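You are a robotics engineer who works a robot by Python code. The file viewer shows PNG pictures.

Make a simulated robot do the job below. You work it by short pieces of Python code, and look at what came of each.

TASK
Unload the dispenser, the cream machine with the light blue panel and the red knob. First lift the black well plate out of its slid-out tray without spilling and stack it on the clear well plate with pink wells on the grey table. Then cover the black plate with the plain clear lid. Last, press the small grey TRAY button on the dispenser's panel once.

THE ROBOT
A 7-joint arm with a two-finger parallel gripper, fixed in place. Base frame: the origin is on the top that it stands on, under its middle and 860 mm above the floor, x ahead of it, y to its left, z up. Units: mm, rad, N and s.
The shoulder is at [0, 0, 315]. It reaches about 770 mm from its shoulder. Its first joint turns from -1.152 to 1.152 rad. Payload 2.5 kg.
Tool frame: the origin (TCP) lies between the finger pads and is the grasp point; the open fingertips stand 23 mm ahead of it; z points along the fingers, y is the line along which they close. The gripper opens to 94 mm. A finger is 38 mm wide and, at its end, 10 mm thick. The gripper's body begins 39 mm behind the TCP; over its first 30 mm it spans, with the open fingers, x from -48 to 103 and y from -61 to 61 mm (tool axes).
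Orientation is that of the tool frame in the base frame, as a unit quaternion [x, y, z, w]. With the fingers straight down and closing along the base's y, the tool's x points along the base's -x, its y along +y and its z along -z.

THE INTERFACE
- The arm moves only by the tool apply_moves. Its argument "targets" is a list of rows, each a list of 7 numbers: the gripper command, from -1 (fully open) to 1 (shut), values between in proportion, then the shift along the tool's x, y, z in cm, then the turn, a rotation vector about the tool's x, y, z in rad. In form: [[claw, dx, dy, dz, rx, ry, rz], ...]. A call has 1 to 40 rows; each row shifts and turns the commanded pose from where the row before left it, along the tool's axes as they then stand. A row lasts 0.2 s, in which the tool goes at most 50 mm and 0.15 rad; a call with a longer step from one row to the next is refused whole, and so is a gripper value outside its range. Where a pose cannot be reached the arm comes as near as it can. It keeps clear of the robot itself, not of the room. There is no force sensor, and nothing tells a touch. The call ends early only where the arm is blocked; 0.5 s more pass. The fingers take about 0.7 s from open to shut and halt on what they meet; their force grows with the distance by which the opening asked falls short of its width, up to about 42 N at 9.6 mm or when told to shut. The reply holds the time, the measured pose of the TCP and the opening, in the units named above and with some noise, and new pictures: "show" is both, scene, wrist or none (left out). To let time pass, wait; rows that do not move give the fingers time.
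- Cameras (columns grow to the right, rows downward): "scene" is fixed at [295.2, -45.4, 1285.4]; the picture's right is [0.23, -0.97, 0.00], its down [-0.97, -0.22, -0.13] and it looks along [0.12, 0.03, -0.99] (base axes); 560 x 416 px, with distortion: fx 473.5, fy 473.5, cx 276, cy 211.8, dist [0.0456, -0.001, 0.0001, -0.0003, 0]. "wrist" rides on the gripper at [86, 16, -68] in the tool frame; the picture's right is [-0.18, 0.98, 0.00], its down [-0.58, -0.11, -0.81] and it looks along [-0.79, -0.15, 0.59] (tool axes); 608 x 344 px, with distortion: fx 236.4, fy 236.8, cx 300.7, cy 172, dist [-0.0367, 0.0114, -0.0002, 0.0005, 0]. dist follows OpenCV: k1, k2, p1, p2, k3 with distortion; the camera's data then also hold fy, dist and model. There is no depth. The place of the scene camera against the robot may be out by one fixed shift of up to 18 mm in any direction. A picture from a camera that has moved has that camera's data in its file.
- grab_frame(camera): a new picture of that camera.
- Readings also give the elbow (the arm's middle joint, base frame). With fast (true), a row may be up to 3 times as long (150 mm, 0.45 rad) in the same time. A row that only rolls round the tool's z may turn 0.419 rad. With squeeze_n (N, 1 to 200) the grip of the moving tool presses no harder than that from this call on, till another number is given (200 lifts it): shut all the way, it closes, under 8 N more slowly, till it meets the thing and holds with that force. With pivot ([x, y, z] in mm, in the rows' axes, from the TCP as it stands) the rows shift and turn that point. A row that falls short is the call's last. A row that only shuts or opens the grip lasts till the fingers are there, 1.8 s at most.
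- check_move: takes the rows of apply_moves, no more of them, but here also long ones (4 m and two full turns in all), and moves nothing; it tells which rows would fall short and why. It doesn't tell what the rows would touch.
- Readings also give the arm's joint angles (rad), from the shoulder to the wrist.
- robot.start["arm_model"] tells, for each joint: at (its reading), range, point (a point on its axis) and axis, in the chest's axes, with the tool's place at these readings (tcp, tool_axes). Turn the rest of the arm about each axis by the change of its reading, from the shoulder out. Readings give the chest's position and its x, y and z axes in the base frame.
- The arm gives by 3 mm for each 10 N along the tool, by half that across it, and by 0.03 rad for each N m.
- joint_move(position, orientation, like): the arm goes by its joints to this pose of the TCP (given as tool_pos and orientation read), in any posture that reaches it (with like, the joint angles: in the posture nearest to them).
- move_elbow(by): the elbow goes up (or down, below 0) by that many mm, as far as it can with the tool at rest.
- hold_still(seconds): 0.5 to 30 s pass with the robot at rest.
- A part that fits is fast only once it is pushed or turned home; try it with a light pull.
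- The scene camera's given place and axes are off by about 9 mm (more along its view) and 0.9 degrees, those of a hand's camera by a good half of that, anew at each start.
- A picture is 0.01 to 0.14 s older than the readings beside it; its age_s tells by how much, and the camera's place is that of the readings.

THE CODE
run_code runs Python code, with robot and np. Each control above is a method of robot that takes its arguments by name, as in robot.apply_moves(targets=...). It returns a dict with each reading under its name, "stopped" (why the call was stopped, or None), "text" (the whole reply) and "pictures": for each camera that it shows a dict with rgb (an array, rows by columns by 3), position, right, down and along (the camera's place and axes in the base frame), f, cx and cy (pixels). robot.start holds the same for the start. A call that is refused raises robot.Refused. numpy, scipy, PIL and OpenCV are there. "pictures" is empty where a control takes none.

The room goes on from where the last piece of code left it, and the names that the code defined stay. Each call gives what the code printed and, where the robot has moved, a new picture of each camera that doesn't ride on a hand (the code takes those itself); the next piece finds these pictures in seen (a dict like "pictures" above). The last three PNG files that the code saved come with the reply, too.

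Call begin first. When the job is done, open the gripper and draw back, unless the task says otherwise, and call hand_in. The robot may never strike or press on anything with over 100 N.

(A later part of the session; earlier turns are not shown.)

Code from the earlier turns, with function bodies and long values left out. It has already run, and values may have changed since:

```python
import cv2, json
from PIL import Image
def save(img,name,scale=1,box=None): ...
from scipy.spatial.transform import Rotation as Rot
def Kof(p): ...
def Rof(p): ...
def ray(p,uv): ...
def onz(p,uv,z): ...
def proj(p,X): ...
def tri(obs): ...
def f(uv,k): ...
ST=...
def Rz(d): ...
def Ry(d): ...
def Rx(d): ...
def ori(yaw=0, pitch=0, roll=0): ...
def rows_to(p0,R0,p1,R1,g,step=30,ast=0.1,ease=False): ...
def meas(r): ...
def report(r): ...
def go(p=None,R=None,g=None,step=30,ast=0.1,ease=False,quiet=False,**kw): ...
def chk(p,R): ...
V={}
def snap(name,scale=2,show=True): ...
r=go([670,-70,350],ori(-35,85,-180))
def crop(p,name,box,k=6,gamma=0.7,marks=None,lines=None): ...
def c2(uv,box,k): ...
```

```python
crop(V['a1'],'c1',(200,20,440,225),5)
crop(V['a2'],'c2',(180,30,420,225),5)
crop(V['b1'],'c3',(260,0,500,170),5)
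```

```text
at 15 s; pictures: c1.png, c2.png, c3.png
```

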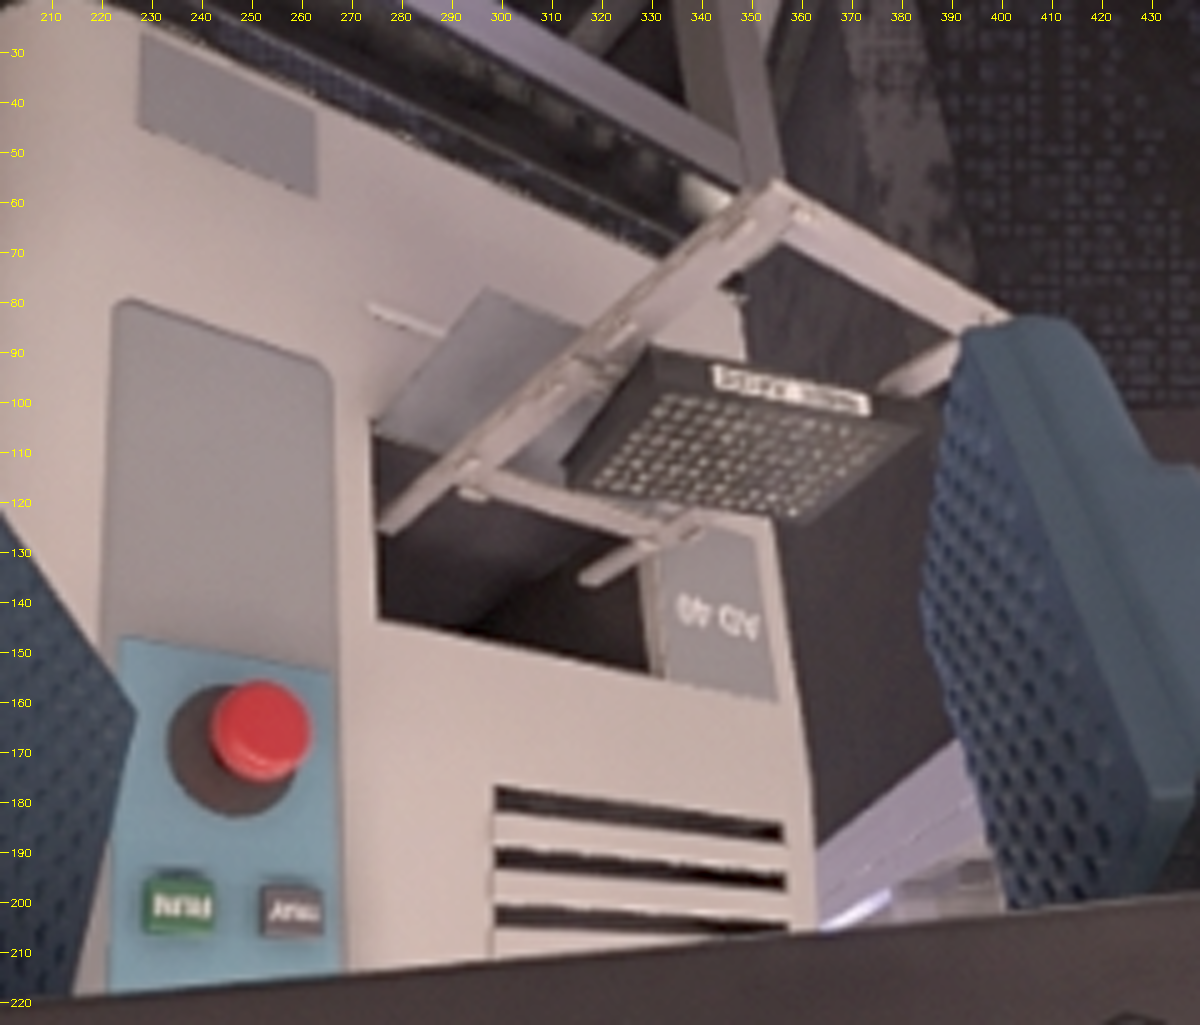

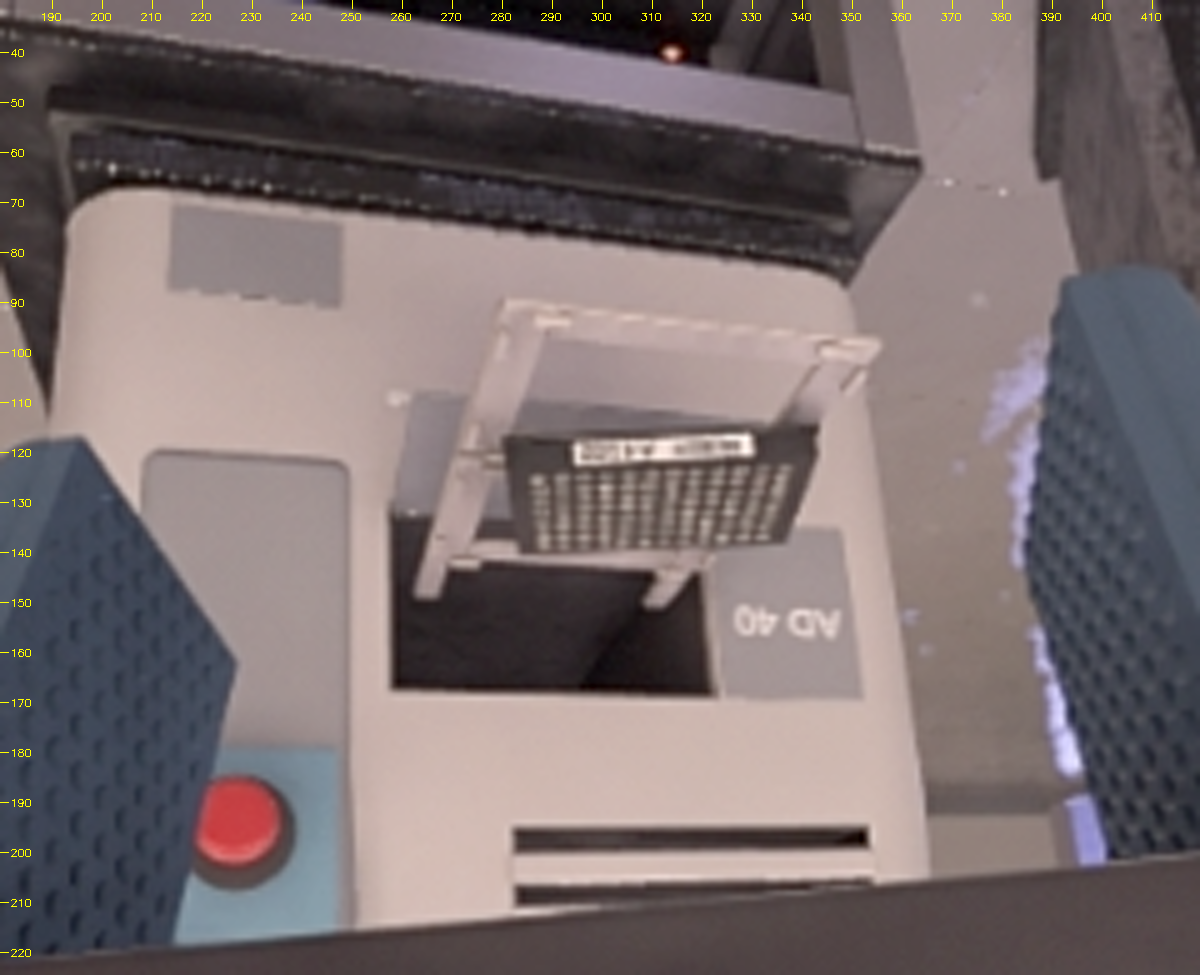

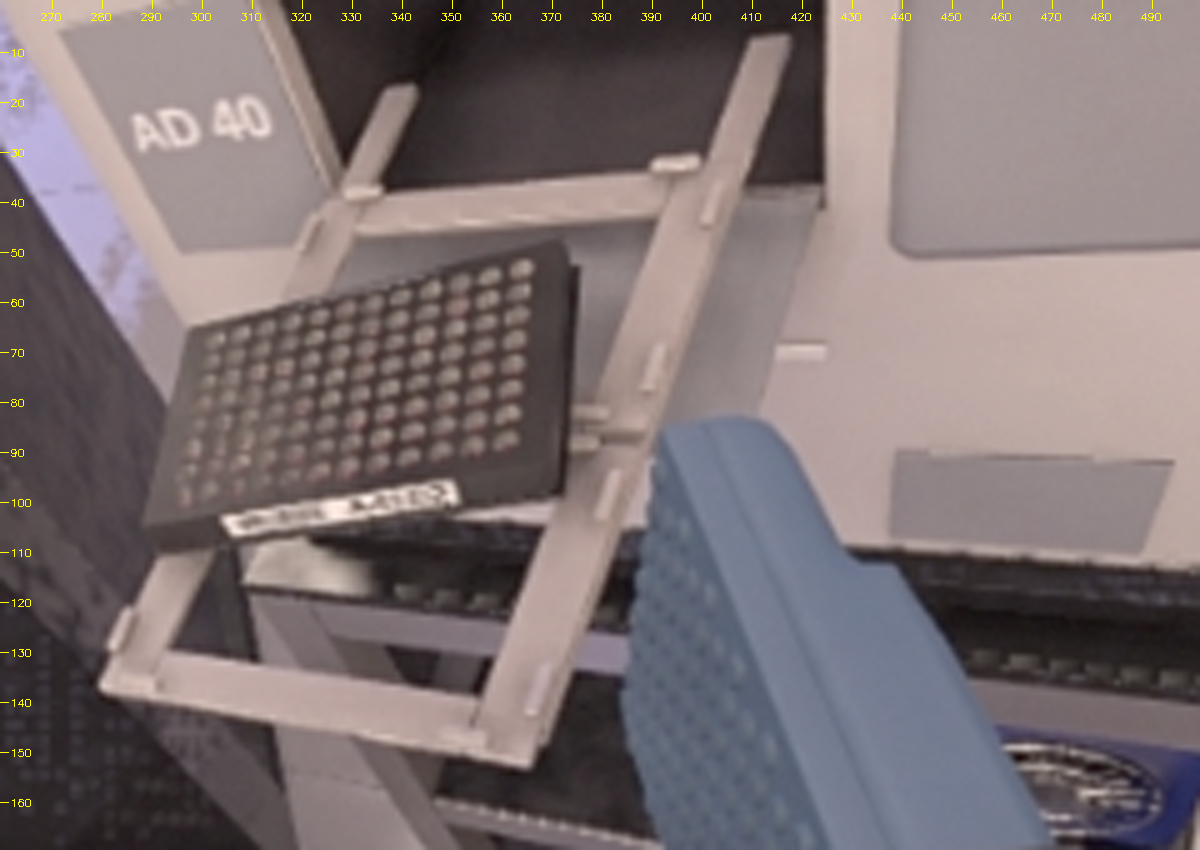

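```python
from scipy.optimize import least_squares
OBS={}
def add(view,box,k,**pts):
    for n,uv in pts.items(): OBS.setdefault(n,{})[view]=np.array(c2(uv,box,k))
add('b2',(220,20),5,adTL=(41,37),adBL=(173,334),opTR=(1128,137),opTL=(353,62),lrBL=(469,207),lrBR=(509,211),rrBL=(934,273),rrBR=(981,278),A1=(230,546),A12=(673,554),H1=(167,799),H12=(654,832),pTBL=(191,516),pTBR=(733,521),pBFR=(724,916),labL=(226,858),labR=(576,885))
add('b3',(210,20),5,adTL=(209,60),adBL=(308,350),opTR=(1084,393),opTL=(456,153),lrBL=(570,302),lrBR=(601,318),A1=(178,553),A12=(534,680),H12=(379,931),pTBR=(605,667),pTBL=(166,517))
add('b4',(220,10),5,adTL=(20,152),adBL=(164,463),opTR=(1154,30),opTL=(354,115),lrBL=(461,267),lrBR=(504,266),rrBL=(934,235),rrBR=(985,231),A1=(365,584),H1=(392,833),pTBL=(310,566),pBFL=(339,930),labL=(478,883),labR=(865,815))
add('a1',(200,20),5,adTL=(778,702),opTR=(378,619),opTL=(651,675),trFR=(777,178),labR=(715,376),labL=(870,407),pBFR=(650,345),knob=(262,729),gTL=(317,198),gTR=(138,127),btn=(293,912))
add('a2',(180,30),5,adTL=(863,697),adBL=(840,530),opTR=(391,688),opTL=(713,695),trFR=(504,299),trFL=(880,341),labR=(575,453),labL=(753,445),pBFR=(504,435),pBFL=(818,425),knob=(238,819),gTL=(342,309),gTR=(168,289),pTBR=(521,554),pTBL=(786,543))
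add('b1',(260,0),5,adTL=(59,32),adBL=(181,253),lrBL=(390,85),lrBR=(416,84),rrBL=(752,36),rrBR=(791,34),A1=(216,339),A12=(522,269),H1=(185,497),H12=(507,440),pTBL=(190,327),pTBR=(565,239),pBFR=(564,496),labL=(223,528),labR=(457,492),trFR=(531,768),trFL=(100,690),gTL=(895,449),gTR=(1175,462))
HE=np.zeros(6)
def cam(p,he=None):
    he=HE if he is None else he
    if 'tR' not in p: return p
    q=dict(p); R=Rof(p)
    u,_,vt=np.linalg.svd(R); R=u@vt
    q['position']=np.array(p['position'])+p['tR']@he[:3]
    R=R@Rot.from_rotvec(he[3:]).as_matrix()
    q['right'],q['down'],q['along']=R.T
    return q
def bundle(verbose=True):
    global HE,P
    names=[n for n in OBS if len(OBS[n])>=2]
    views=sorted({v for n in names for v in OBS[n]})
    X0=[tri([(cam(V[v]),uv) for v,uv in OBS[n].items()])[0] for n in names]
    def cams(x):
        cs={}
        for i,v in enumerate(views):
            c=cam(V[v],x[:6]); d=x[6+3*len(names)+6*i:][:6]
            c['position']=c['position']+d[:3]; c['right'],c['down'],c['along']=(Rot.from_rotvec(d[3:]).as_matrix()@Rof(c)).T
            cs[v]=c
        return cs
    byv={v:([i for i,n in enumerate(names) if v in OBS[n]],np.array([OBS[n][v] for n in names if v in OBS[n]])) for v in views}
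    def res(x):
        cs=cams(x); X=x[6:6+3*len(names)].reshape(-1,3)
        r=[((proj(cs[v],X[byv[v][0]])-byv[v][1])/0.4).ravel() for v in views]
        r.append(x[:3]/4); r.append(x[3:6]/0.008)
        d=x[6+3*len(names):].reshape(-1,6); r.append((d/np.array([.4,.4,.4,.0015,.0015,.0015])).ravel())
        return np.concatenate(r)
    x0=np.concatenate([HE,np.ravel(X0),np.zeros(6*len(views))])
    so=least_squares(res,x0,loss='soft_l1',x_scale='jac')
    HE=so.x[:6]; P={n:so.x[6+3*i:9+3*i] for i,n in enumerate(names)}
    C=np.linalg.inv(so.jac.T@so.jac); sd=np.sqrt(np.diag(C))
    print('HE',HE[:3],np.degrees(HE[3:]),'sd',sd[:3],np.degrees(sd[3:6]),'rms',np.sqrt(np.mean(so.fun**2)))
    cs=cams(so.x)
    if verbose:
        for i,n in enumerate(names): print(n,P[n],'sd',sd[6+3*i:9+3*i],'maxres',round(max(np.linalg.norm(proj(cs[v],P[n])[0]-uv) for v,uv in OBS[n].items()),2))
    return cs
cs=bundle()
for a,b in [('A1','A12'),('H1','H12'),('A1','H1'),('A12','H12'),('pTBL','pTBR'),('pBFL','pBFR'),('trFL','trFR'),('adTL','opTR')]:
    d=P[a]-P[b]; print(a,b,np.linalg.norm(d),np.degrees(np.arctan2(d[1],d[0])))
```

```text
HE [-0.1  2.3 -1.4] [0.44 0.1  0.37] sd [1.53 0.71 1.61] [0.12 0.13 0.25] rms 0.7062056795897393
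adTL [ 925.25 -126.99  296.71] sd [2.4  0.98 1.46] maxres 0.66
adBL [ 922.03 -126.1   195.45] sd [2.55 0.82 1.92] maxres 0.56
opTR [ 741.67 -310.13  296.71] sd [1.48 1.04 1.4 ] maxres 0.36
opTL [ 873.56 -195.72  288.76] sd [2.24 0.95 1.64] maxres 2.23
lrBL [ 874.82 -220.14  233.34] sd [2.15 0.91 1.65] maxres 0.85
lrBR [ 865.45 -228.41  233.42] sd [2.05 0.89 1.59] maxres 0.33
rrBL [ 783.13 -310.54  233.17] sd [1.95 1.44 1.88] maxres 0.43
rrBR [ 773.25 -317.4   234.73] sd [1.93 1.57 1.97] maxres 0.48
A1 [ 773.52 -119.13  257.74] sd [1.44 0.62 1.37] maxres 0.15
A12 [ 722.88 -203.84  256.96] sd [1.5  0.62 1.57] maxres 0.08
H1 [719.65 -87.01 257.2 ] sd [1.49 0.67 1.68] maxres 0.5
H12 [ 668.59 -171.23  257.65] sd [1.39 0.58 1.51] maxres 0.12
pTBL [ 787.38 -113.74  257.05] sd [1.51 0.64 1.39] maxres 0.28
pTBR [ 724.92 -218.86  255.73] sd [1.46 0.66 1.44] maxres 0.33
pBFR [ 652.59 -177.44  243.83] sd [1.45 0.65 1.46] maxres 0.6
labL [703.38 -93.48 252.9 ] sd [1.39 0.63 1.34] maxres 0.64
labR [ 668.27 -154.24  250.78] sd [1.38 0.61 1.28] maxres 0.33
pBFL [717.12 -69.66 245.23] sd [1.69 0.8  1.81] maxres 0.41
trFR [ 588.32 -132.41  237.05] sd [1.57 0.74 1.47] maxres 0.2
knob [ 668.21 -335.76  368.62] sd [2.65 1.6  1.6 ] maxres 0.07
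gTL [ 723.62 -326.67   77.74] sd [2.88 1.87 3.53] maxres 0.58
gTR [ 658.46 -388.23   79.17] sd [2.31 2.05 3.03] maxres 0.3
trFL [687.73 -34.11 237.53] sd [2.33 0.89 2.05] maxres 0.36
A1 A12 98.69558909172464 59.12897407586797
H1 H12 98.49492208827719 58.77234325834881
A1 H1 62.71959933930338 -30.80856976147813
A12 H12 63.33403473901152 -30.990595413064163
pTBL pTBR 122.2819246531694 59.28367193936814
pBFL pBFR 125.63072946754251 59.09302397859764
trFL trFR 139.81399731094308 44.67705687245961
adTL opTR 259.313220816036 44.930845532479495
at 15 s; pictures: none, as the robot has not moved
```

```python
e1=np.array([np.cos(np.radians(-45.2)),np.sin(np.radians(-45.2)),0]); e2=np.cross([0,0,1],e1)
def ab(X): X=np.array(X); return np.array([X@e1,X@e2,X[2]])
def xyz(a,b,z): return a*e1+b*e2+np.array([0,0,z])
for n in ['trFR','trFL','lrBL','lrBR','rrBL','rrBR','pBFR','pBFL','pTBL','pTBR','opTR','adTL','knob']: print(n,ab(P[n]))
crop(V['b1'],'c1',(345,55,405,160),11,0.9)
crop(V['b2'],'c2',(345,150,405,210),14,0.9)
crop(V['b3'],'c3',(290,130,390,215),11,0.9)
```

```text
trFR [508.5  324.15 237.05]
trFL [508.8  463.96 237.53]
lrBL [772.64 465.63 233.34]
lrBR [771.89 453.15 233.42]
rrBL [772.17 336.87 233.17]
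rrBR [770.07 325.02 234.73]
pBFR [585.75 338.03 243.83]
pBFL [554.73 459.76 245.23]
pTBL [635.52 478.56 257.05]
pTBR [666.1  360.17 255.73]
opTR [742.66 307.74 296.71]
adTL [742.07 567.05 296.71]
knob [709.09 237.56 368.62]
at 15 s; pictures: c1.png, c2.png, c3.png
```

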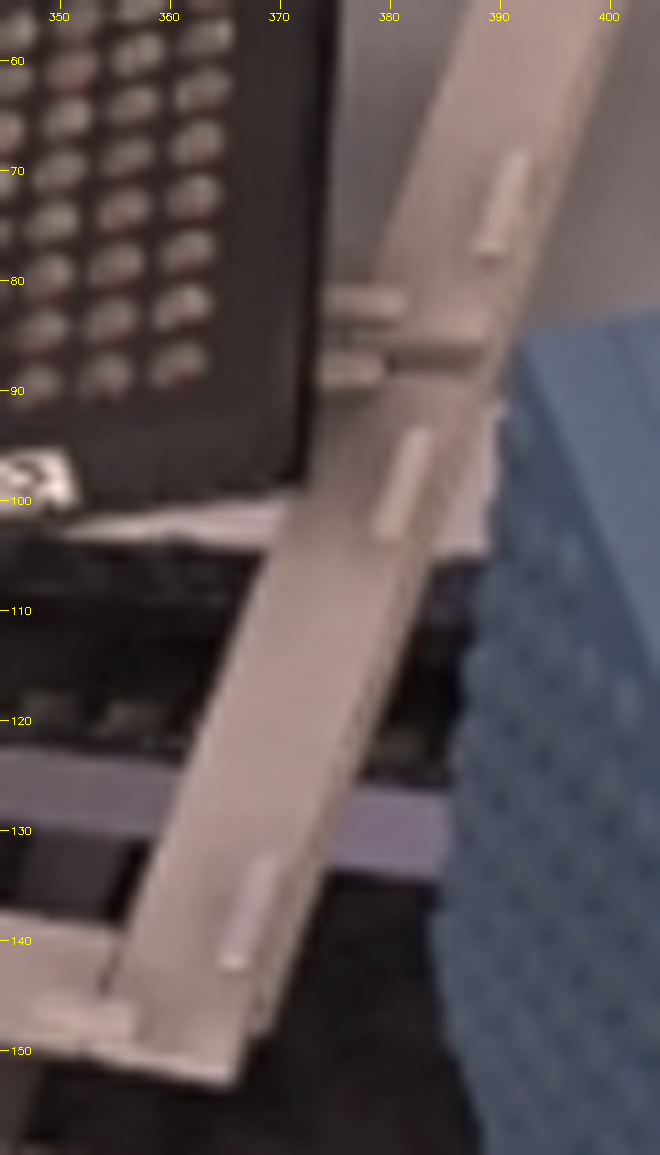

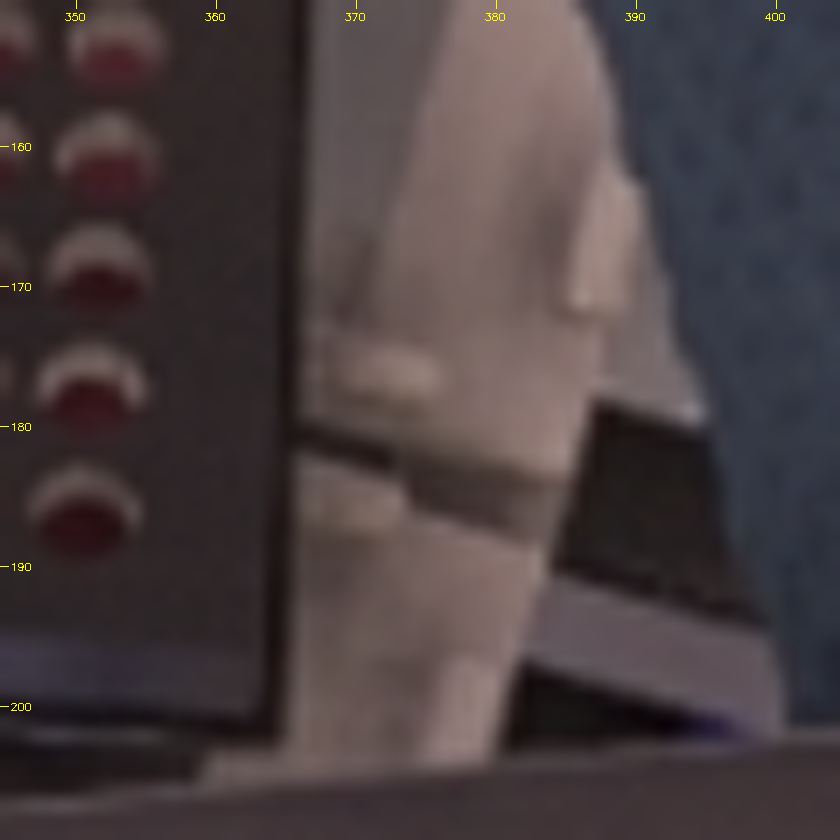

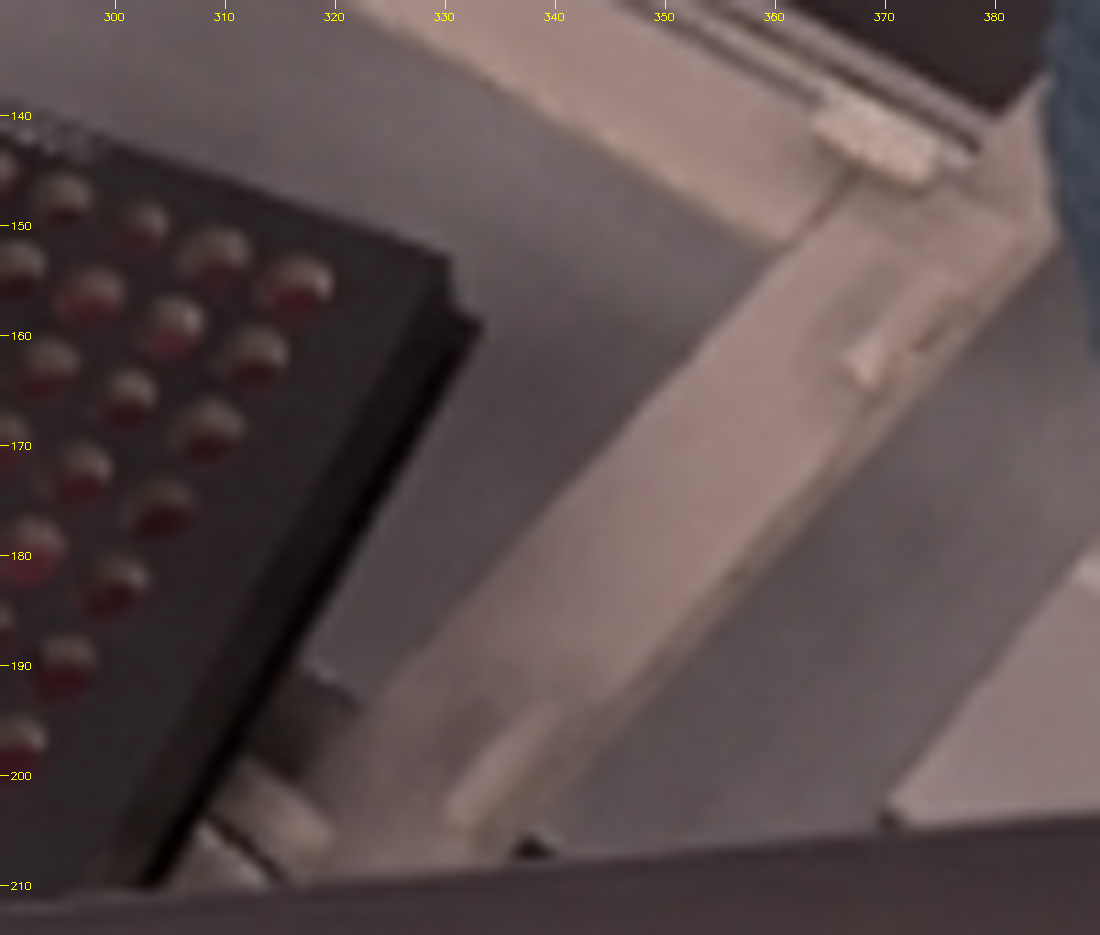

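```python
def bp(view,box,k,z,**pts):
    for n,uv in pts.items(): print(view,n,ab(onz(cs[view] if view in cs else cam(V[view]),c2(uv,box,k),z)))
bp('b1',(345,55),11,243,sideF0=(235,962),sideF1=(268,852),sideM0=(386,535),sideM1=(420,428),sideR0=(488,248),sideR1=(520,150),crossF=(382,362),crossR=(404,295),frontL=(35,1003),frontR=(135,1008))
bp('b1',(345,55),11,238,in0=(120,930),in1=(385,245),out0=(235,1082),bar=(0,912))
bp('b2',(345,150),14,243,crossF=(405,500),crossR=(442,370),sideR0=(590,305),sideR1=(625,180))
bp('b3',(290,130),11,243,rear0=(815,115),rear1=(935,165),crossR=(330,830),sideR0=(452,810),sideR1=(555,705),sideB0=(862,365))
bp('b3',(290,130),11,238,barin=(785,245),mid=(360,710),in0=(600,450))
def ortho(p,z,ctr,size,ax=(e1,e2),k=4,gamma=0.75):
    # picture up = ax[0], left = ax[1]
    n0,n1=int(size[0]*k),int(size[1]*k)
    A,B=np.meshgrid((n0/2-np.arange(n0))/k,(n1/2-np.arange(n1))/k,indexing='ij')
    X=np.array([ctr[0],ctr[1],z])+A[...,None]*ax[0]+B[...,None]*ax[1]
    uv=proj(p,X.reshape(-1,3)).reshape(n0,n1,2).astype(np.float32)
    img=cv2.remap(p['rgb'],uv[...,0],uv[...,1],cv2.INTER_CUBIC)
    return (255*(img/255.)**gamma).astype(np.uint8)
def trayview(p,z,k=4):
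    img=ortho(p,z,xyz(620,394,0),(250,200),k=k)
    for a in range(500,741,20):
        v=int((745-a)*k); cv2.line(img,(0,v),(10,v),(255,255,0),1); cv2.putText(img,str(a),(12,v+4),0,0.4,(255,255,0),1)
    for b in range(300,491,20):
        u=int((494-b)*k); cv2.line(img,(u,0),(u,10),(255,255,0),1); cv2.putText(img,str(b),(u-12,22),0,0.4,(255,255,0),1)
    return img
Image.fromarray(np.hstack([trayview(cs['b1'],241),trayview(cs['b3'],241)])).save('c1.png')
```

```text
b1 sideF0 [521.16 326.75 243.  ]
b1 sideF1 [535.77 327.5  243.  ]
b1 sideM0 [580.38 327.   243.  ]
b1 sideM1 [596.16 327.51 243.  ]
b1 sideR0 [623.72 327.06 243.  ]
b1 sideR1 [639.25 327.43 243.  ]
b1 crossF [605.83 335.07 243.  ]
b1 crossR [616.23 335.37 243.  ]
b1 frontL [511.91 348.26 243.  ]
b1 frontR [513.39 336.26 243.  ]
b1 in0 [525.55 343.53 238.  ]
b1 in1 [628.53 342.2  238.  ]
b1 out0 [508.66 323.72 238.  ]
b1 bar [525.54 359.23 238.  ]
b2 crossF [606.26 334.77 243.  ]
b2 crossR [616.75 335.02 243.  ]
b2 sideR0 [624.84 326.66 243.  ]
b2 sideR1 [635.39 326.81 243.  ]
b3 rear0 [708.16 348.41 243.  ]
b3 rear1 [709.8  335.15 243.  ]
b3 crossR [617.53 334.65 243.  ]
b3 sideR0 [625.95 327.41 243.  ]
b3 sideR1 [639.77 326.86 243.  ]
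b3 sideB0 [686.08 326.85 243.  ]
b3 barin [696.22 343.14 238.  ]
b3 mid [629.73 342.48 238.  ]
b3 in0 [665.83 342.68 238.  ]
at 15 s; pictures: c1.png
```

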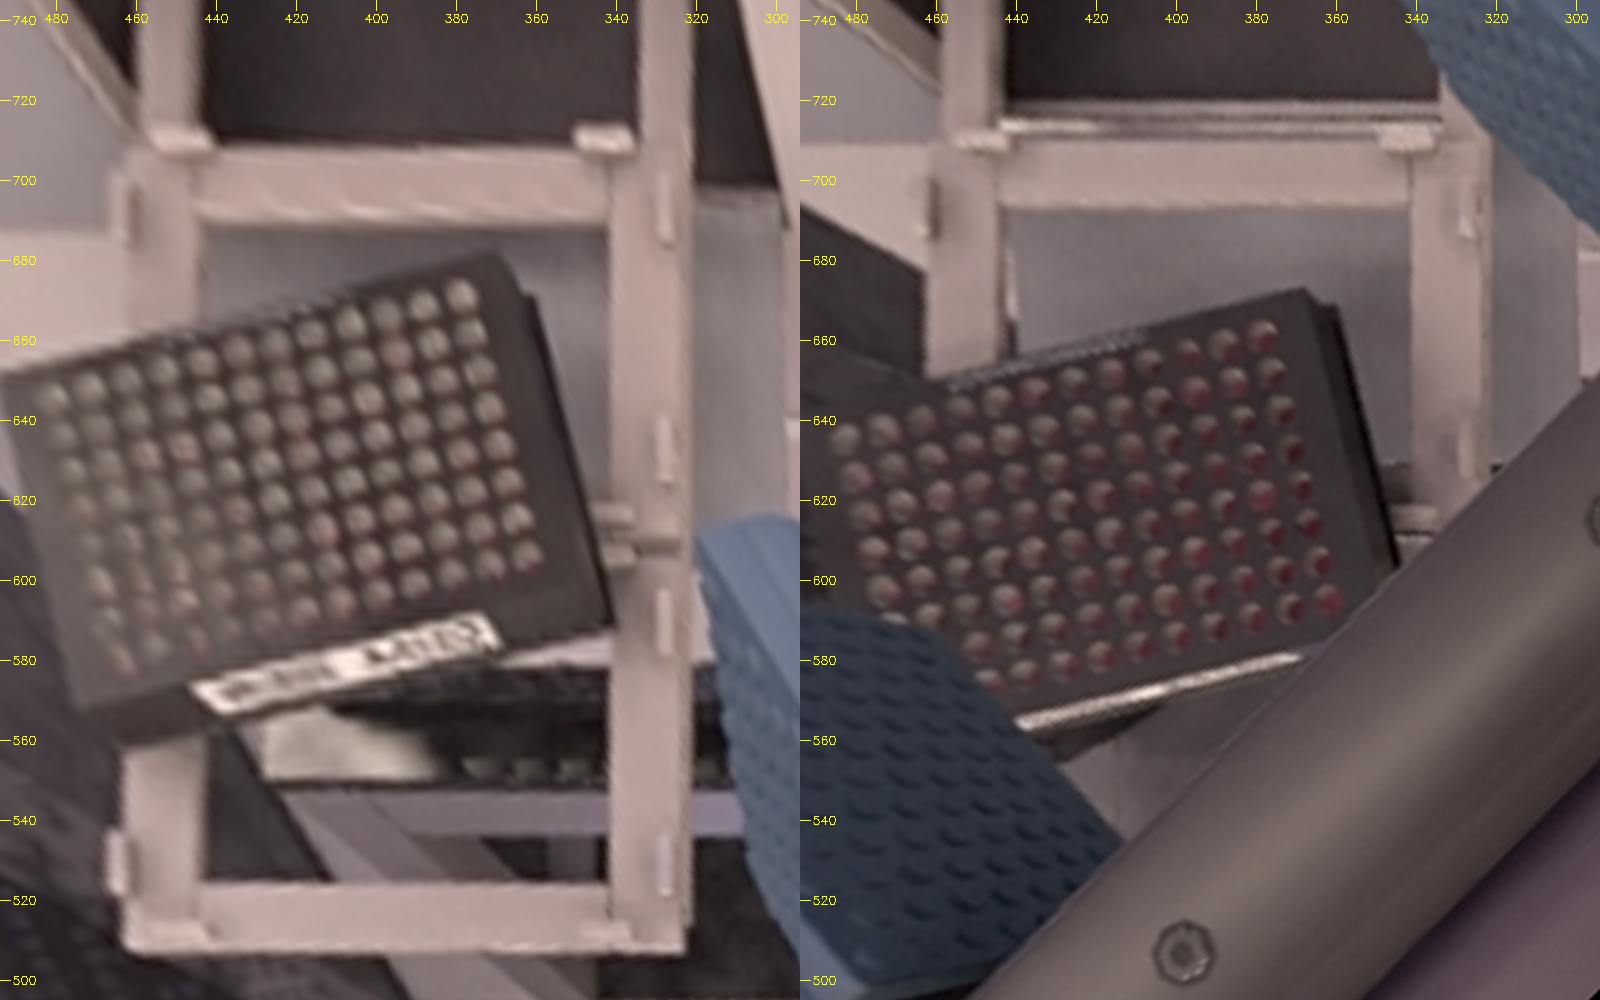

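```python
r=go([580,-120,440],ori(-25,90,-180))
r=go([590,-210,480],ori(-38,100,-180)); snap('d1')
r=go([560,-300,470],ori(-25,100,-180)); snap('d2')
```

```text
t 16.8 pos [ 578.6 -120.5  438.8] err [-1.4 -0.5 -1.2] rot err deg [-0.14  0.11  0.01] grip 94.1 q [0.929, 0.819, 1.232, 1.667, -2.611, 0.949, -1.19] elb [154.4, -164.5, 512.5] stop None
t 18.2 pos [ 588.4 -210.8  479. ] err [-1.6 -0.8 -1. ] rot err deg [-0.04 -0.21 -0.28] grip 94.1 q [0.874, 0.833, 1.072, 1.435, -2.705, 1.007, -1.129] elb [167.9, -163.9, 508.1] stop None
t 19.2 pos [ 574.2 -257.9  476.1] err [14.2 42.1  6.1] rot err deg [-0.06 -0.34 -6.2 ] grip 94.1 q [0.949, 0.717, 0.876, 1.485, -2.871, 0.768, -0.785] elb [137.8, -159.0, 531.0] stop None
at 19 s; pictures: scene, d1.png, d2.png
```

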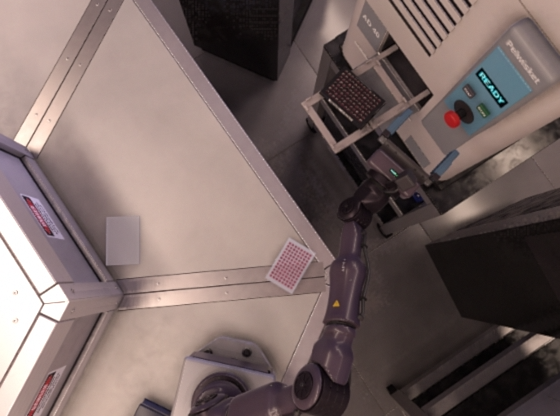

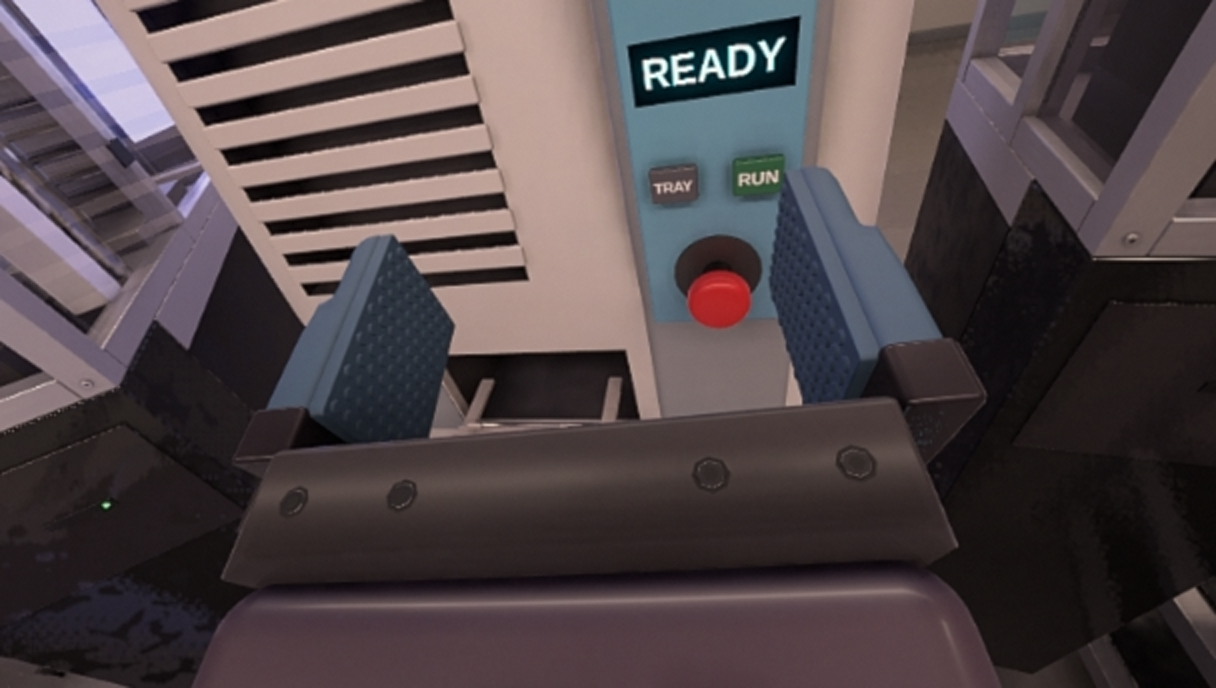

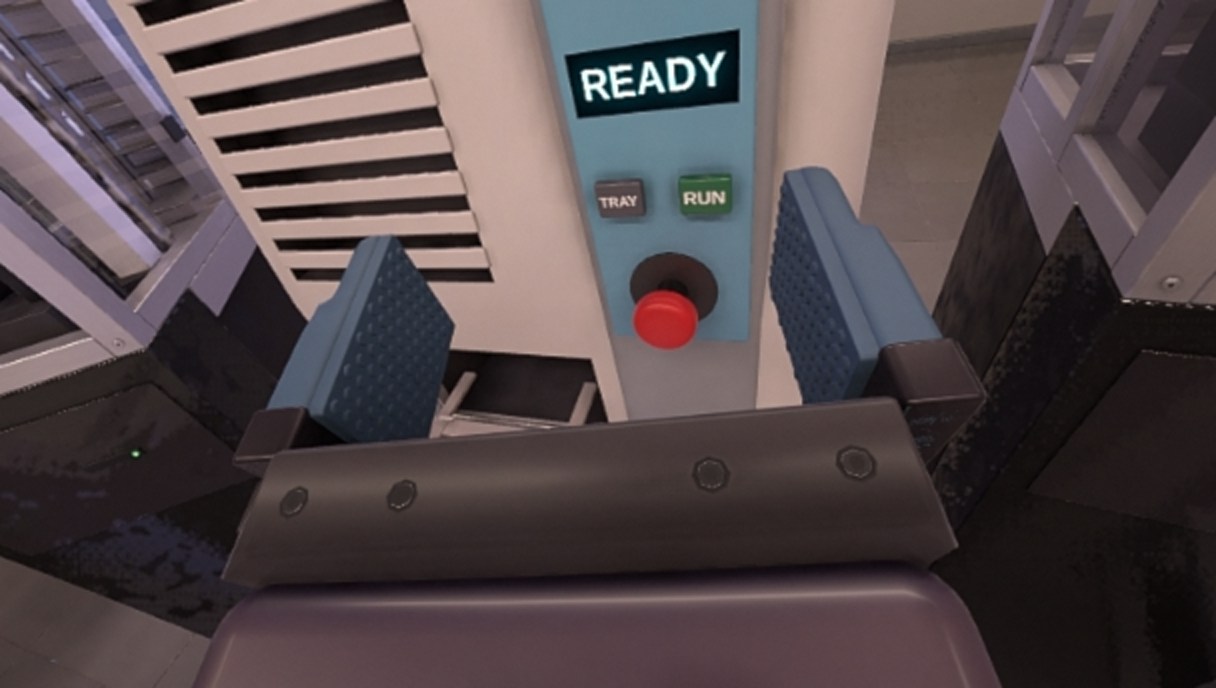

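```python
print(r['text']); print({k:v for k,v in r.items() if k not in('text','pictures')})
crop(V['d1'],'c1',(300,0,420,180),6,0.9)
crop(V['d2'],'c2',(270,0,390,180),6,0.9)
r=robot.hold_still(seconds=0.5); print(r['text'])
```

```text
t: 19.2
tool_pos: [574.2, -257.9, 476.1]
orientation: [0.617, -0.173, 0.74, 0.206]
grip_width: 94.1
joint angles: [0.949, 0.717, 0.876, 1.485, -2.871, 0.768, -0.785]
elbow: [137.8, -159.0, 531.0]
out of reach, approached as far as the arm can: row 3 (row 3: joint 5 at its end (1 is at the shoulder); short by 23.0 mm and 0.052 rad)
joints allow a turn about the tool's z of: [4.014, -2.618]
chest position: [0.0, 0.3, 314.6]
chest axes: [[1.0, 0.0, 0.0], [0.0, 1.0, 0.0], [0.0, 0.0, 1.0]]
{'stopped': None, 't': 19.2, 'tool_pos': [574.2, -257.9, 476.1], 'orientation': [0.617, -0.173, 0.74, 0.206], 'grip_width': 94.1, 'joint angles': [0.949, 0.717, 0.876, 1.485, -2.871, 0.768, -0.785], 'elbow': [137.8, -159.0, 531.0], 'out of reach, approached as far as the arm can': 'row 3 (row 3: joint 5 at its end (1 is at the shoulder); short by 23.0 mm and 0.052 rad)', "joints allow a turn about the tool's z of": [4.014, -2.618], 'chest position': [0.0, 0.3, 314.6], 'chest axes': [[1.0, 0.0, 0.0], [0.0, 1.0, 0.0], [0.0, 0.0, 1.0]]}
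t: 19.7
tool_pos: [574.3, -257.6, 476.3]
orientation: [0.617, -0.173, 0.739, 0.206]
grip_width: 94.1
joint angles: [0.949, 0.717, 0.878, 1.484, -2.869, 0.768, -0.787]
elbow: [141.6, -158.0, 530.3]
chest position: [0.0, 0.3, 314.6]
chest axes: [[1.0, 0.0, 0.0], [0.0, 1.0, 0.0], [0.0, 0.0, 1.0]]
at 20 s; pictures: scene, c1.png, c2.png
```

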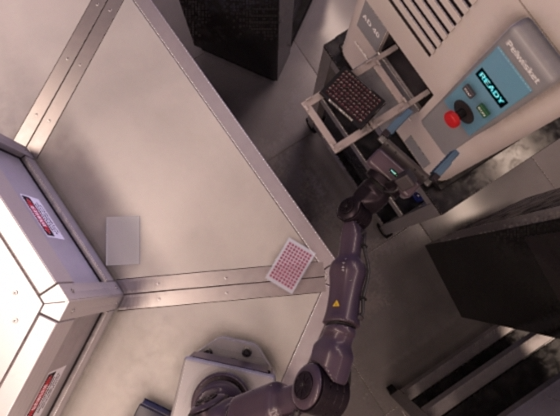

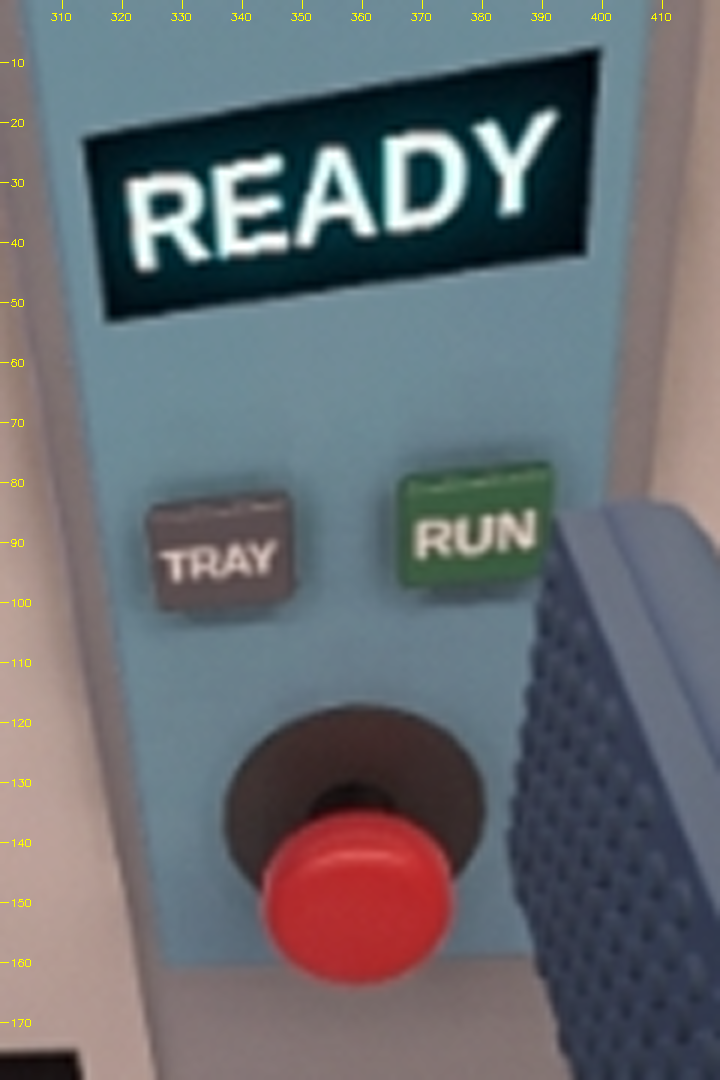

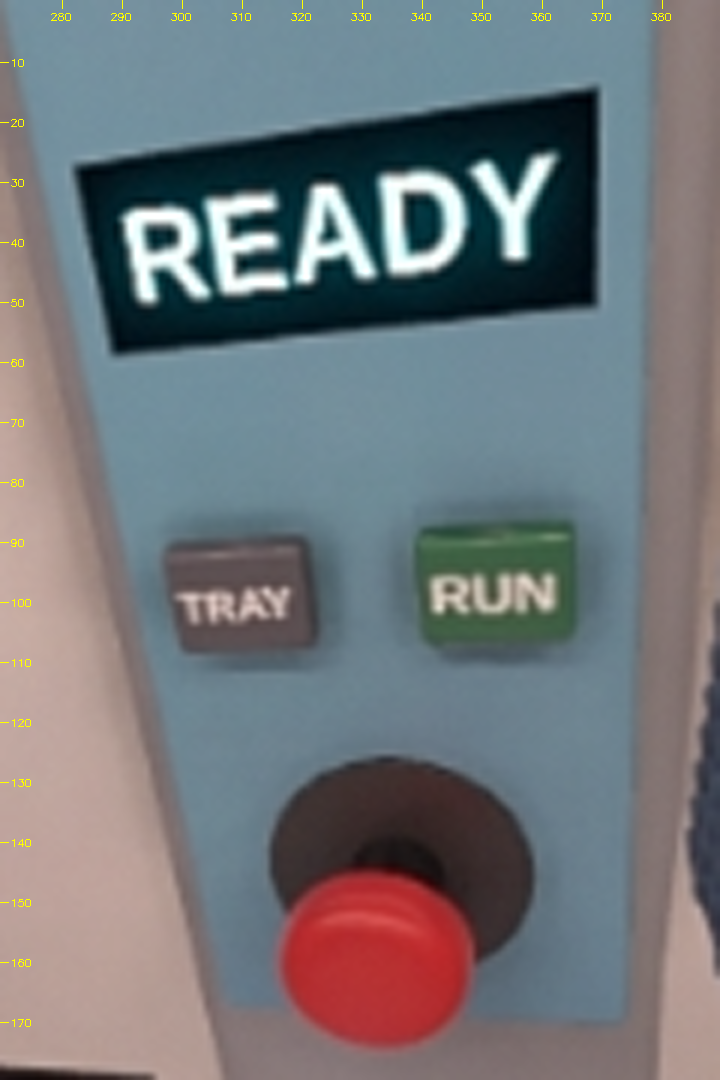

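```python
add('d1',(300,0),6,btn=(219,561),run=(476,535),dTL=(83,139),dTR=(602,46),dBL=(106,322),dBR=(586,254),opTR=(78,1050),blBL=(161,965))
add('d2',(270,0),6,btn=(234,605),run=(493,595),dTL=(75,166),dTR=(599,87),dBL=(113,354),dBR=(597,305),opTR=(156,1076),blBL=(222,1005),blBR=(624,1023))
add('a1',(200,20),5,run=(181,906),blBL=(330,671),blBR=(121,636))
add('a2',(180,30),5,blBL=(336,746))
cs=bundle(False)
for n in ['btn','run','dTL','dTR','dBL','dBR','blBL','blBR','knob','opTR','A1','H12']: print(n,P[n],ab(P[n]),np.linalg.norm(P[n]-[0,0,315]))
AM=robot.start['arm_model']; CH=np.array([0,0.3,314.6])
JA=np.array(AM['axis']); JA=JA/np.linalg.norm(JA,axis=1)[:,None]; JP=np.array(AM['point']); Q0=np.array(AM['at']); QR=np.array(AM['range'])
def fk(q,full=False):
    R=np.eye(3);t=np.zeros(3);pts=[]
    for i in range(7):
        pts.append(R@JP[i]+t+CH)
        Ri=Rot.from_rotvec(JA[i]*(q[i]-Q0[i])).as_matrix(); ti=JP[i]-Ri@JP[i]
        t=R@ti+t; R=R@Ri
    p=R@np.array(AM['tcp'])+t+CH; Rt=R@np.array(AM['tool_axes']).T
    return (p,Rt,pts) if full else (p,Rt)
def ik(p,R,q0,w=0.5):
    q0=np.clip(np.array(q0,float),QR[:,0]+1e-3,QR[:,1]-1e-3)
    def res(q):
        a,B=fk(q); return np.concatenate([a-p,Rot.from_matrix(B@R.T).as_rotvec()*200,(q-q0)*w])
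    so=least_squares(res,q0,bounds=(QR[:,0],QR[:,1]))
    return so.x,np.linalg.norm(so.fun[:6])
print(fk(r['joint angles'])[0],r['tool_pos'])
best=max((np.linalg.norm(fk([0,1.4,0,q4,0,0,0],True)[2][5]-CH),q4) for q4 in np.linspace(0.035,0.5,40)); print(best)
ST['p'],ST['R']=meas(r); ST['last']=r
def go(p=None,R=None,g=None,step=30,ast=0.1,ease=False,quiet=False,force=False,**kw):
    p=ST['p'] if p is None else np.array(p,float); R=ST['R'] if R is None else R; g=ST['g'] if g is None else g
    rows=rows_to(ST['p'],ST['R'],p,R,g,step,ast,ease)
    for i in range(0,len(rows),40):
        if not force:
            t=robot.check_move(targets=rows[i:i+40])['text']
            if not t.startswith('every row is in reach'):
                if i: ST['p'],ST['R']=meas(ST['last'])
                raise Exception('check: '+t)
        r=robot.apply_moves(targets=rows[i:i+40],**kw)
        ST['last']=r
        if r['stopped'] or 'out of reach' in r['text']:
            ST['p'],ST['R']=meas(r); ST['g']=g; raise Exception('STOPPED '+r['text'])
    ST['p'],ST['R'],ST['g']=p,R,g
    if not quiet: report(r)
    return r
r=go([560,-200,480],ori(-35,100,-180))
```

```text
HE [-0.47  2.38 -1.04] [0.43 0.15 0.21] sd [1.06 0.65 1.17] [0.11 0.1  0.17] rms 0.6856139326523827
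btn [ 698.6  -334.5   432.26] [729.61 260.   432.26] 783.3768132691617
run [ 666.41 -365.34  432.49] [728.8  215.44 432.49] 769.007809540147
dTL [ 714.68 -328.84  500.98] [736.92 275.4  500.98] 808.3857472658468
dTR [ 659.67 -381.23  501.5 ] [735.34 199.46 501.5 ] 784.4013484912759
dBL [ 714.73 -328.61  473.59] [736.8  275.6  473.59] 802.4848921544441
dBR [ 659.58 -380.91  474.02] [735.04 199.61 474.02] 778.0904614502991
blBL [ 721.52 -325.09  327.32] [739.08 282.9  327.32] 791.4686642377515
blBR [ 657.08 -387.19  328.84] [737.74 193.42 328.84] 762.7969970342334
knob [ 668.9  -335.41  368.88] [709.33 238.29 368.88] 750.2218612741932
opTR [ 742.46 -310.3   296.49] [743.34 308.19 296.49] 804.9092382360864
A1 [ 773.79 -119.16  257.29] [629.79 465.1  257.29] 785.0377937662606
H12 [ 668.96 -171.48  257.27] [593.05 353.85 257.27] 693.000425916199
[ 572.58 -257.27  475.43] [574.3, -257.6, 476.3]
(np.float64(602.4954579872896), np.float64(0.17807692307692305))
t 20.5 pos [ 557.6 -199.1  477.8] err [-2.4  0.9 -2.2] rot err deg [-0.37  0.16 -0.08] grip 94.1 q [0.853, 0.609, 0.864, 1.623, -2.67, 0.942, -0.871] elb [138.1, -126.8, 552.2] stop None
at 21 s; pictures: scene
```

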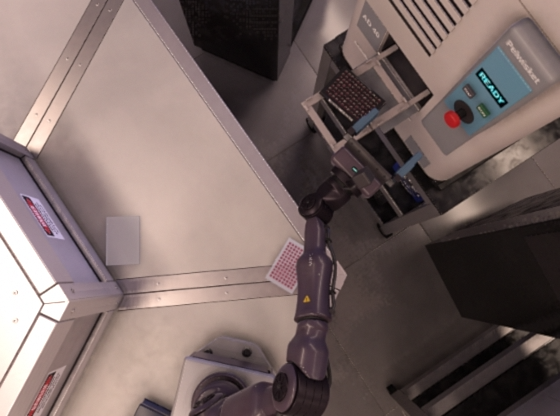

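```python
r=go([480,-80,720],ori(-15,90,-100))
r=go(R=ori(-15,90,-90))
S1=robot.grab_frame(camera='scene')['pictures']['scene']; T1=meas(r)
uv=proj(S1,T1[0])[0]; print(uv)
def toolview(p,T,k=4,y=0):
    tp,tR=T
    img=ortho(p,(tp+tR@[0,y,-80])[2],tp+tR@[0,y,-80],(260,280),ax=(tR[:,2],tR[:,0]),k=k,gamma=0.6)
    for a in range(-200,41,20):
        v=int((50-a)*k); cv2.line(img,(0,v),(10,v),(255,255,0),1); cv2.putText(img,str(a),(12,v+4),0,0.4,(255,255,0),1)
    for b in range(-120,121,20):
        u=int((140-b)*k); cv2.line(img,(u,0),(u,10),(255,255,0),1); cv2.putText(img,str(b),(u-12,22),0,0.4,(255,255,0),1)
    return img
Image.fromarray(toolview(S1,T1)).save('c1.png')
```

```text
t 24.0 pos [482.9 -78.3 720.6] err [2.9 1.7 0.6] rot err deg [-0.11  0.15  0.05] grip 94.1 q [0.874, 0.042, 0.806, 1.271, -0.637, 0.33, -1.166] elb [35.8, -15.6, 616.5] stop None
t 24.8 pos [480.7 -78.1 718.6] err [ 0.7  1.9 -1.4] rot err deg [ 0.28 -0.09  0.  ] grip 94.1 q [0.862, 0.037, 0.785, 1.279, -0.628, 0.319, -0.99] elb [32.5, -10.7, 615.6] stop None
[335.83 131.13]
at 25 s; pictures: scene, c1.png
```

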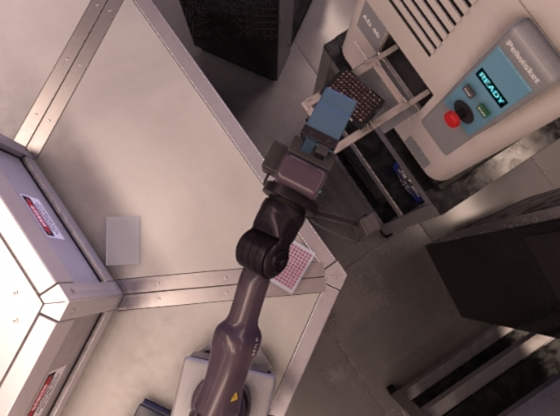

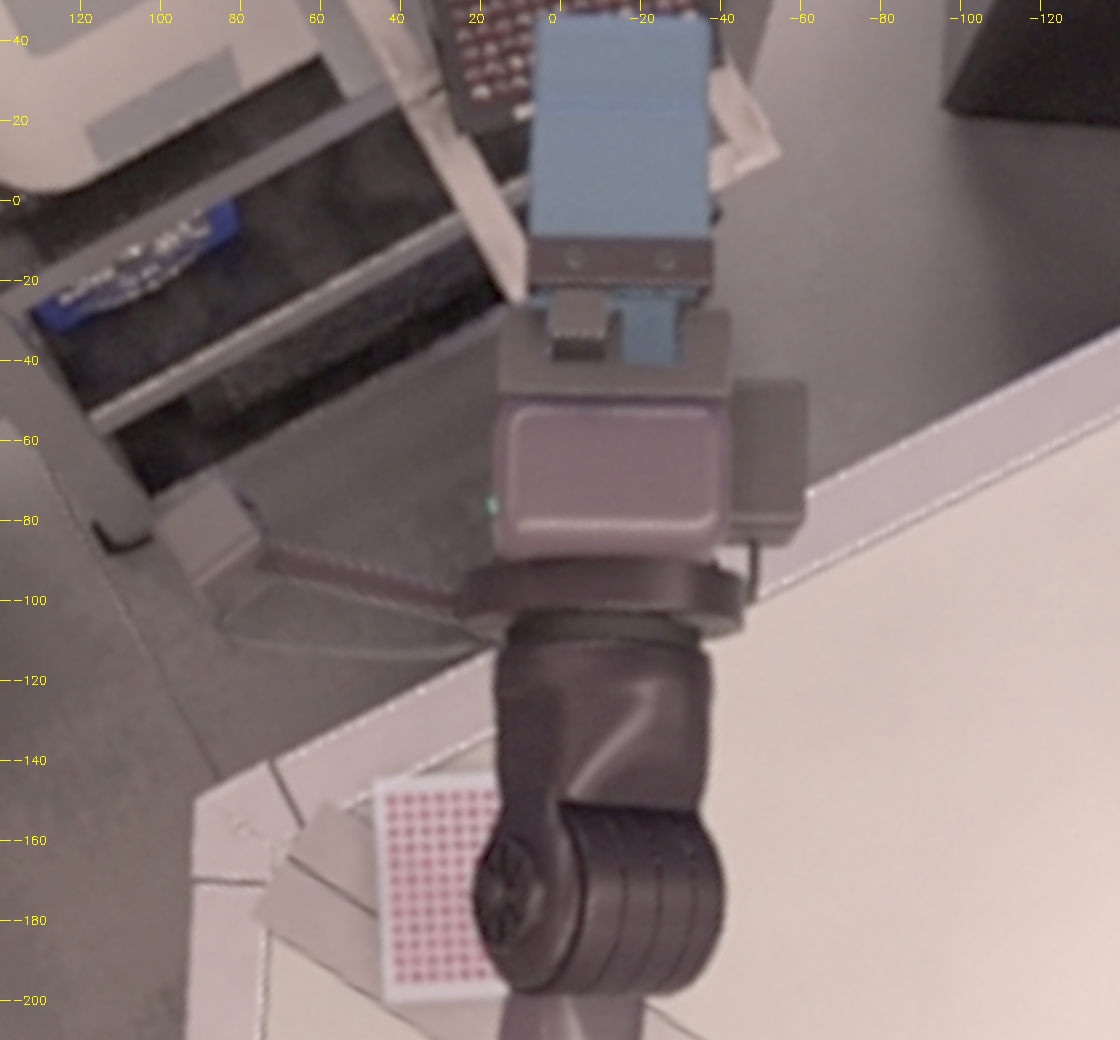

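```python
def tcam(p):
    c=cam(p); return c
c=cam(V['d1'])
def fing(c,w=94.1):
    L=[]
    for sgn in (-1,1):
        y=sgn*w/2
        L.append(np.array([[19,y,-20],[19,y,23],[-19,y,23],[-19,y,-20]]))
        L.append(np.array([[19,y,23],[19,y+sgn*10,23],[19,y+sgn*10,3]]))
    return [proj(c,c['tp']+l@c['tR'].T) for l in L]
crop(c,'c1',(120,60,500,240),3,0.7,lines=fing(c))
from scipy.ndimage import map_coordinates,gaussian_filter
from scipy.optimize import minimize
# mask of hand in wrist picture (open gripper)
def handmask(w=94.1):
    m=np.zeros((344,608),np.uint8)
    cv2.fillPoly(m,[np.array([[100,344],[110,230],[128,200],[135,188],[155,150],[178,114],[198,112],[232,160],[222,212],[396,196],[380,140],[388,80],[418,78],[445,110],[475,165],[496,195],[505,344]])],1)
    return m
HM=handmask()
GI,GJ=np.meshgrid(np.arange(12)*9-49.5,np.arange(8)*9-31.5,indexing='ij'); GW=np.stack([GI.ravel(),GJ.ravel()],1)
def ppts(x,loc):
    R=Rz(x[3])
    if len(x)>4: R=R@Ry(x[4])@Rx(x[5])
    loc=np.array(loc,float)
    if loc.shape[1]==2: loc=np.c_[loc,np.zeros(len(loc))]
    return loc@R.T+np.array(x[:3])
ang=np.linspace(0,2*np.pi,8,endpoint=False); circ=np.stack([np.cos(ang),np.sin(ang)],1)
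LIN=(GW[:,None]+circ*2.3).reshape(-1,2); LOUT=(GW[:,None]+circ*4.3).reshape(-1,2)
def score(x,cams,sig):
    tot=0
    for c in cams:
        key='g%s'%sig
        if key not in c: c[key]=gaussian_filter(c['rgb'][...,0].astype(float),sig)
        a=proj(c,ppts(x,LIN));b=proj(c,ppts(x,LOUT))
        va=map_coordinates(c[key],a.T[::-1],order=1).reshape(96,8).mean(1); vb=map_coordinates(c[key],b.T[::-1],order=1).reshape(96,8).mean(1)
        u=proj(c,ppts(x,GW)); ok=(u[:,0]>3)&(u[:,0]<604)&(u[:,1]>3)&(u[:,1]<340)
        ok&=map_coordinates(c.get('mask',HM),u.T[::-1],order=0)==0
        tot+=np.sum(np.clip(va-vb,-8,25)*ok)
    return tot
def fitplate(cams,x0,rng=9,arng=6,fixz=True):
    x0=np.array(x0,float); best=[]
    for dt in np.arange(-arng,arng+.1,2):
        for dx in np.arange(-rng,rng+.1,2.25):
            for dy in np.arange(-rng,rng+.1,2.25):
                x=x0+[dx,dy,0,dt]; best.append((score(x,cams,0.5),tuple(x)))
    best.sort(reverse=True); out=[]
    for sc,x in best[:8]:
        x=np.array(x); idx=[0,1,3] if fixz else [0,1,2,3]
        def fn(v):
            y=x.copy(); y[idx]=v; return -score(y,cams,0.5)
        so=minimize(fn,x[idx],method='Nelder-Mead',options=dict(initial_simplex=np.vstack([x[idx],x[idx]+np.eye(len(idx))]),xatol=0.05,fatol=0.5))
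        x[idx]=so.x; out.append((-so.fun,x))
    out.sort(key=lambda t:-t[0]); return out[0][1],out[0][0]
def outline(c,x,L=127.76,W=85.48,H=14.4,ins=1.8):
    rect=lambda l,w,z:np.array([[l,w,z],[l,-w,z],[-l,-w,z],[-l,w,z],[l,w,z]])
    return [proj(c,ppts(x,rect(L/2-ins,W/2-ins,0))),proj(c,ppts(x,rect(L/2,W/2,-H)))]
import time;t0=time.time()
for v in ['b2','b3','b4']:
    x,sc=fitplate([cam(V[v])],[721,-145,257.3,59],rng=4.5,arng=2); print(v,x,sc,ab(x[:3]))
print(time.time()-t0)
PL=x
c=cam(V['b4']); crop(c,'c2',(260,80,420,210),6,lines=outline(c,x),marks=proj(c,ppts(x,GW)))
```

```text
b2 [ 720.8  -145.6   257.3    58.93] 1911.7830415029657 [611.21 408.87 257.3 ]
b3 [ 721.53 -146.33  257.3    59.01] 1482.9027606907428 [612.25 408.86 257.3 ]
b4 [ 723.67 -145.86  257.3    59.3 ] 1998.079006014857 [613.42 410.72 257.3 ]
1.4858508110046387
at 25 s; pictures: c1.png, c2.png
```

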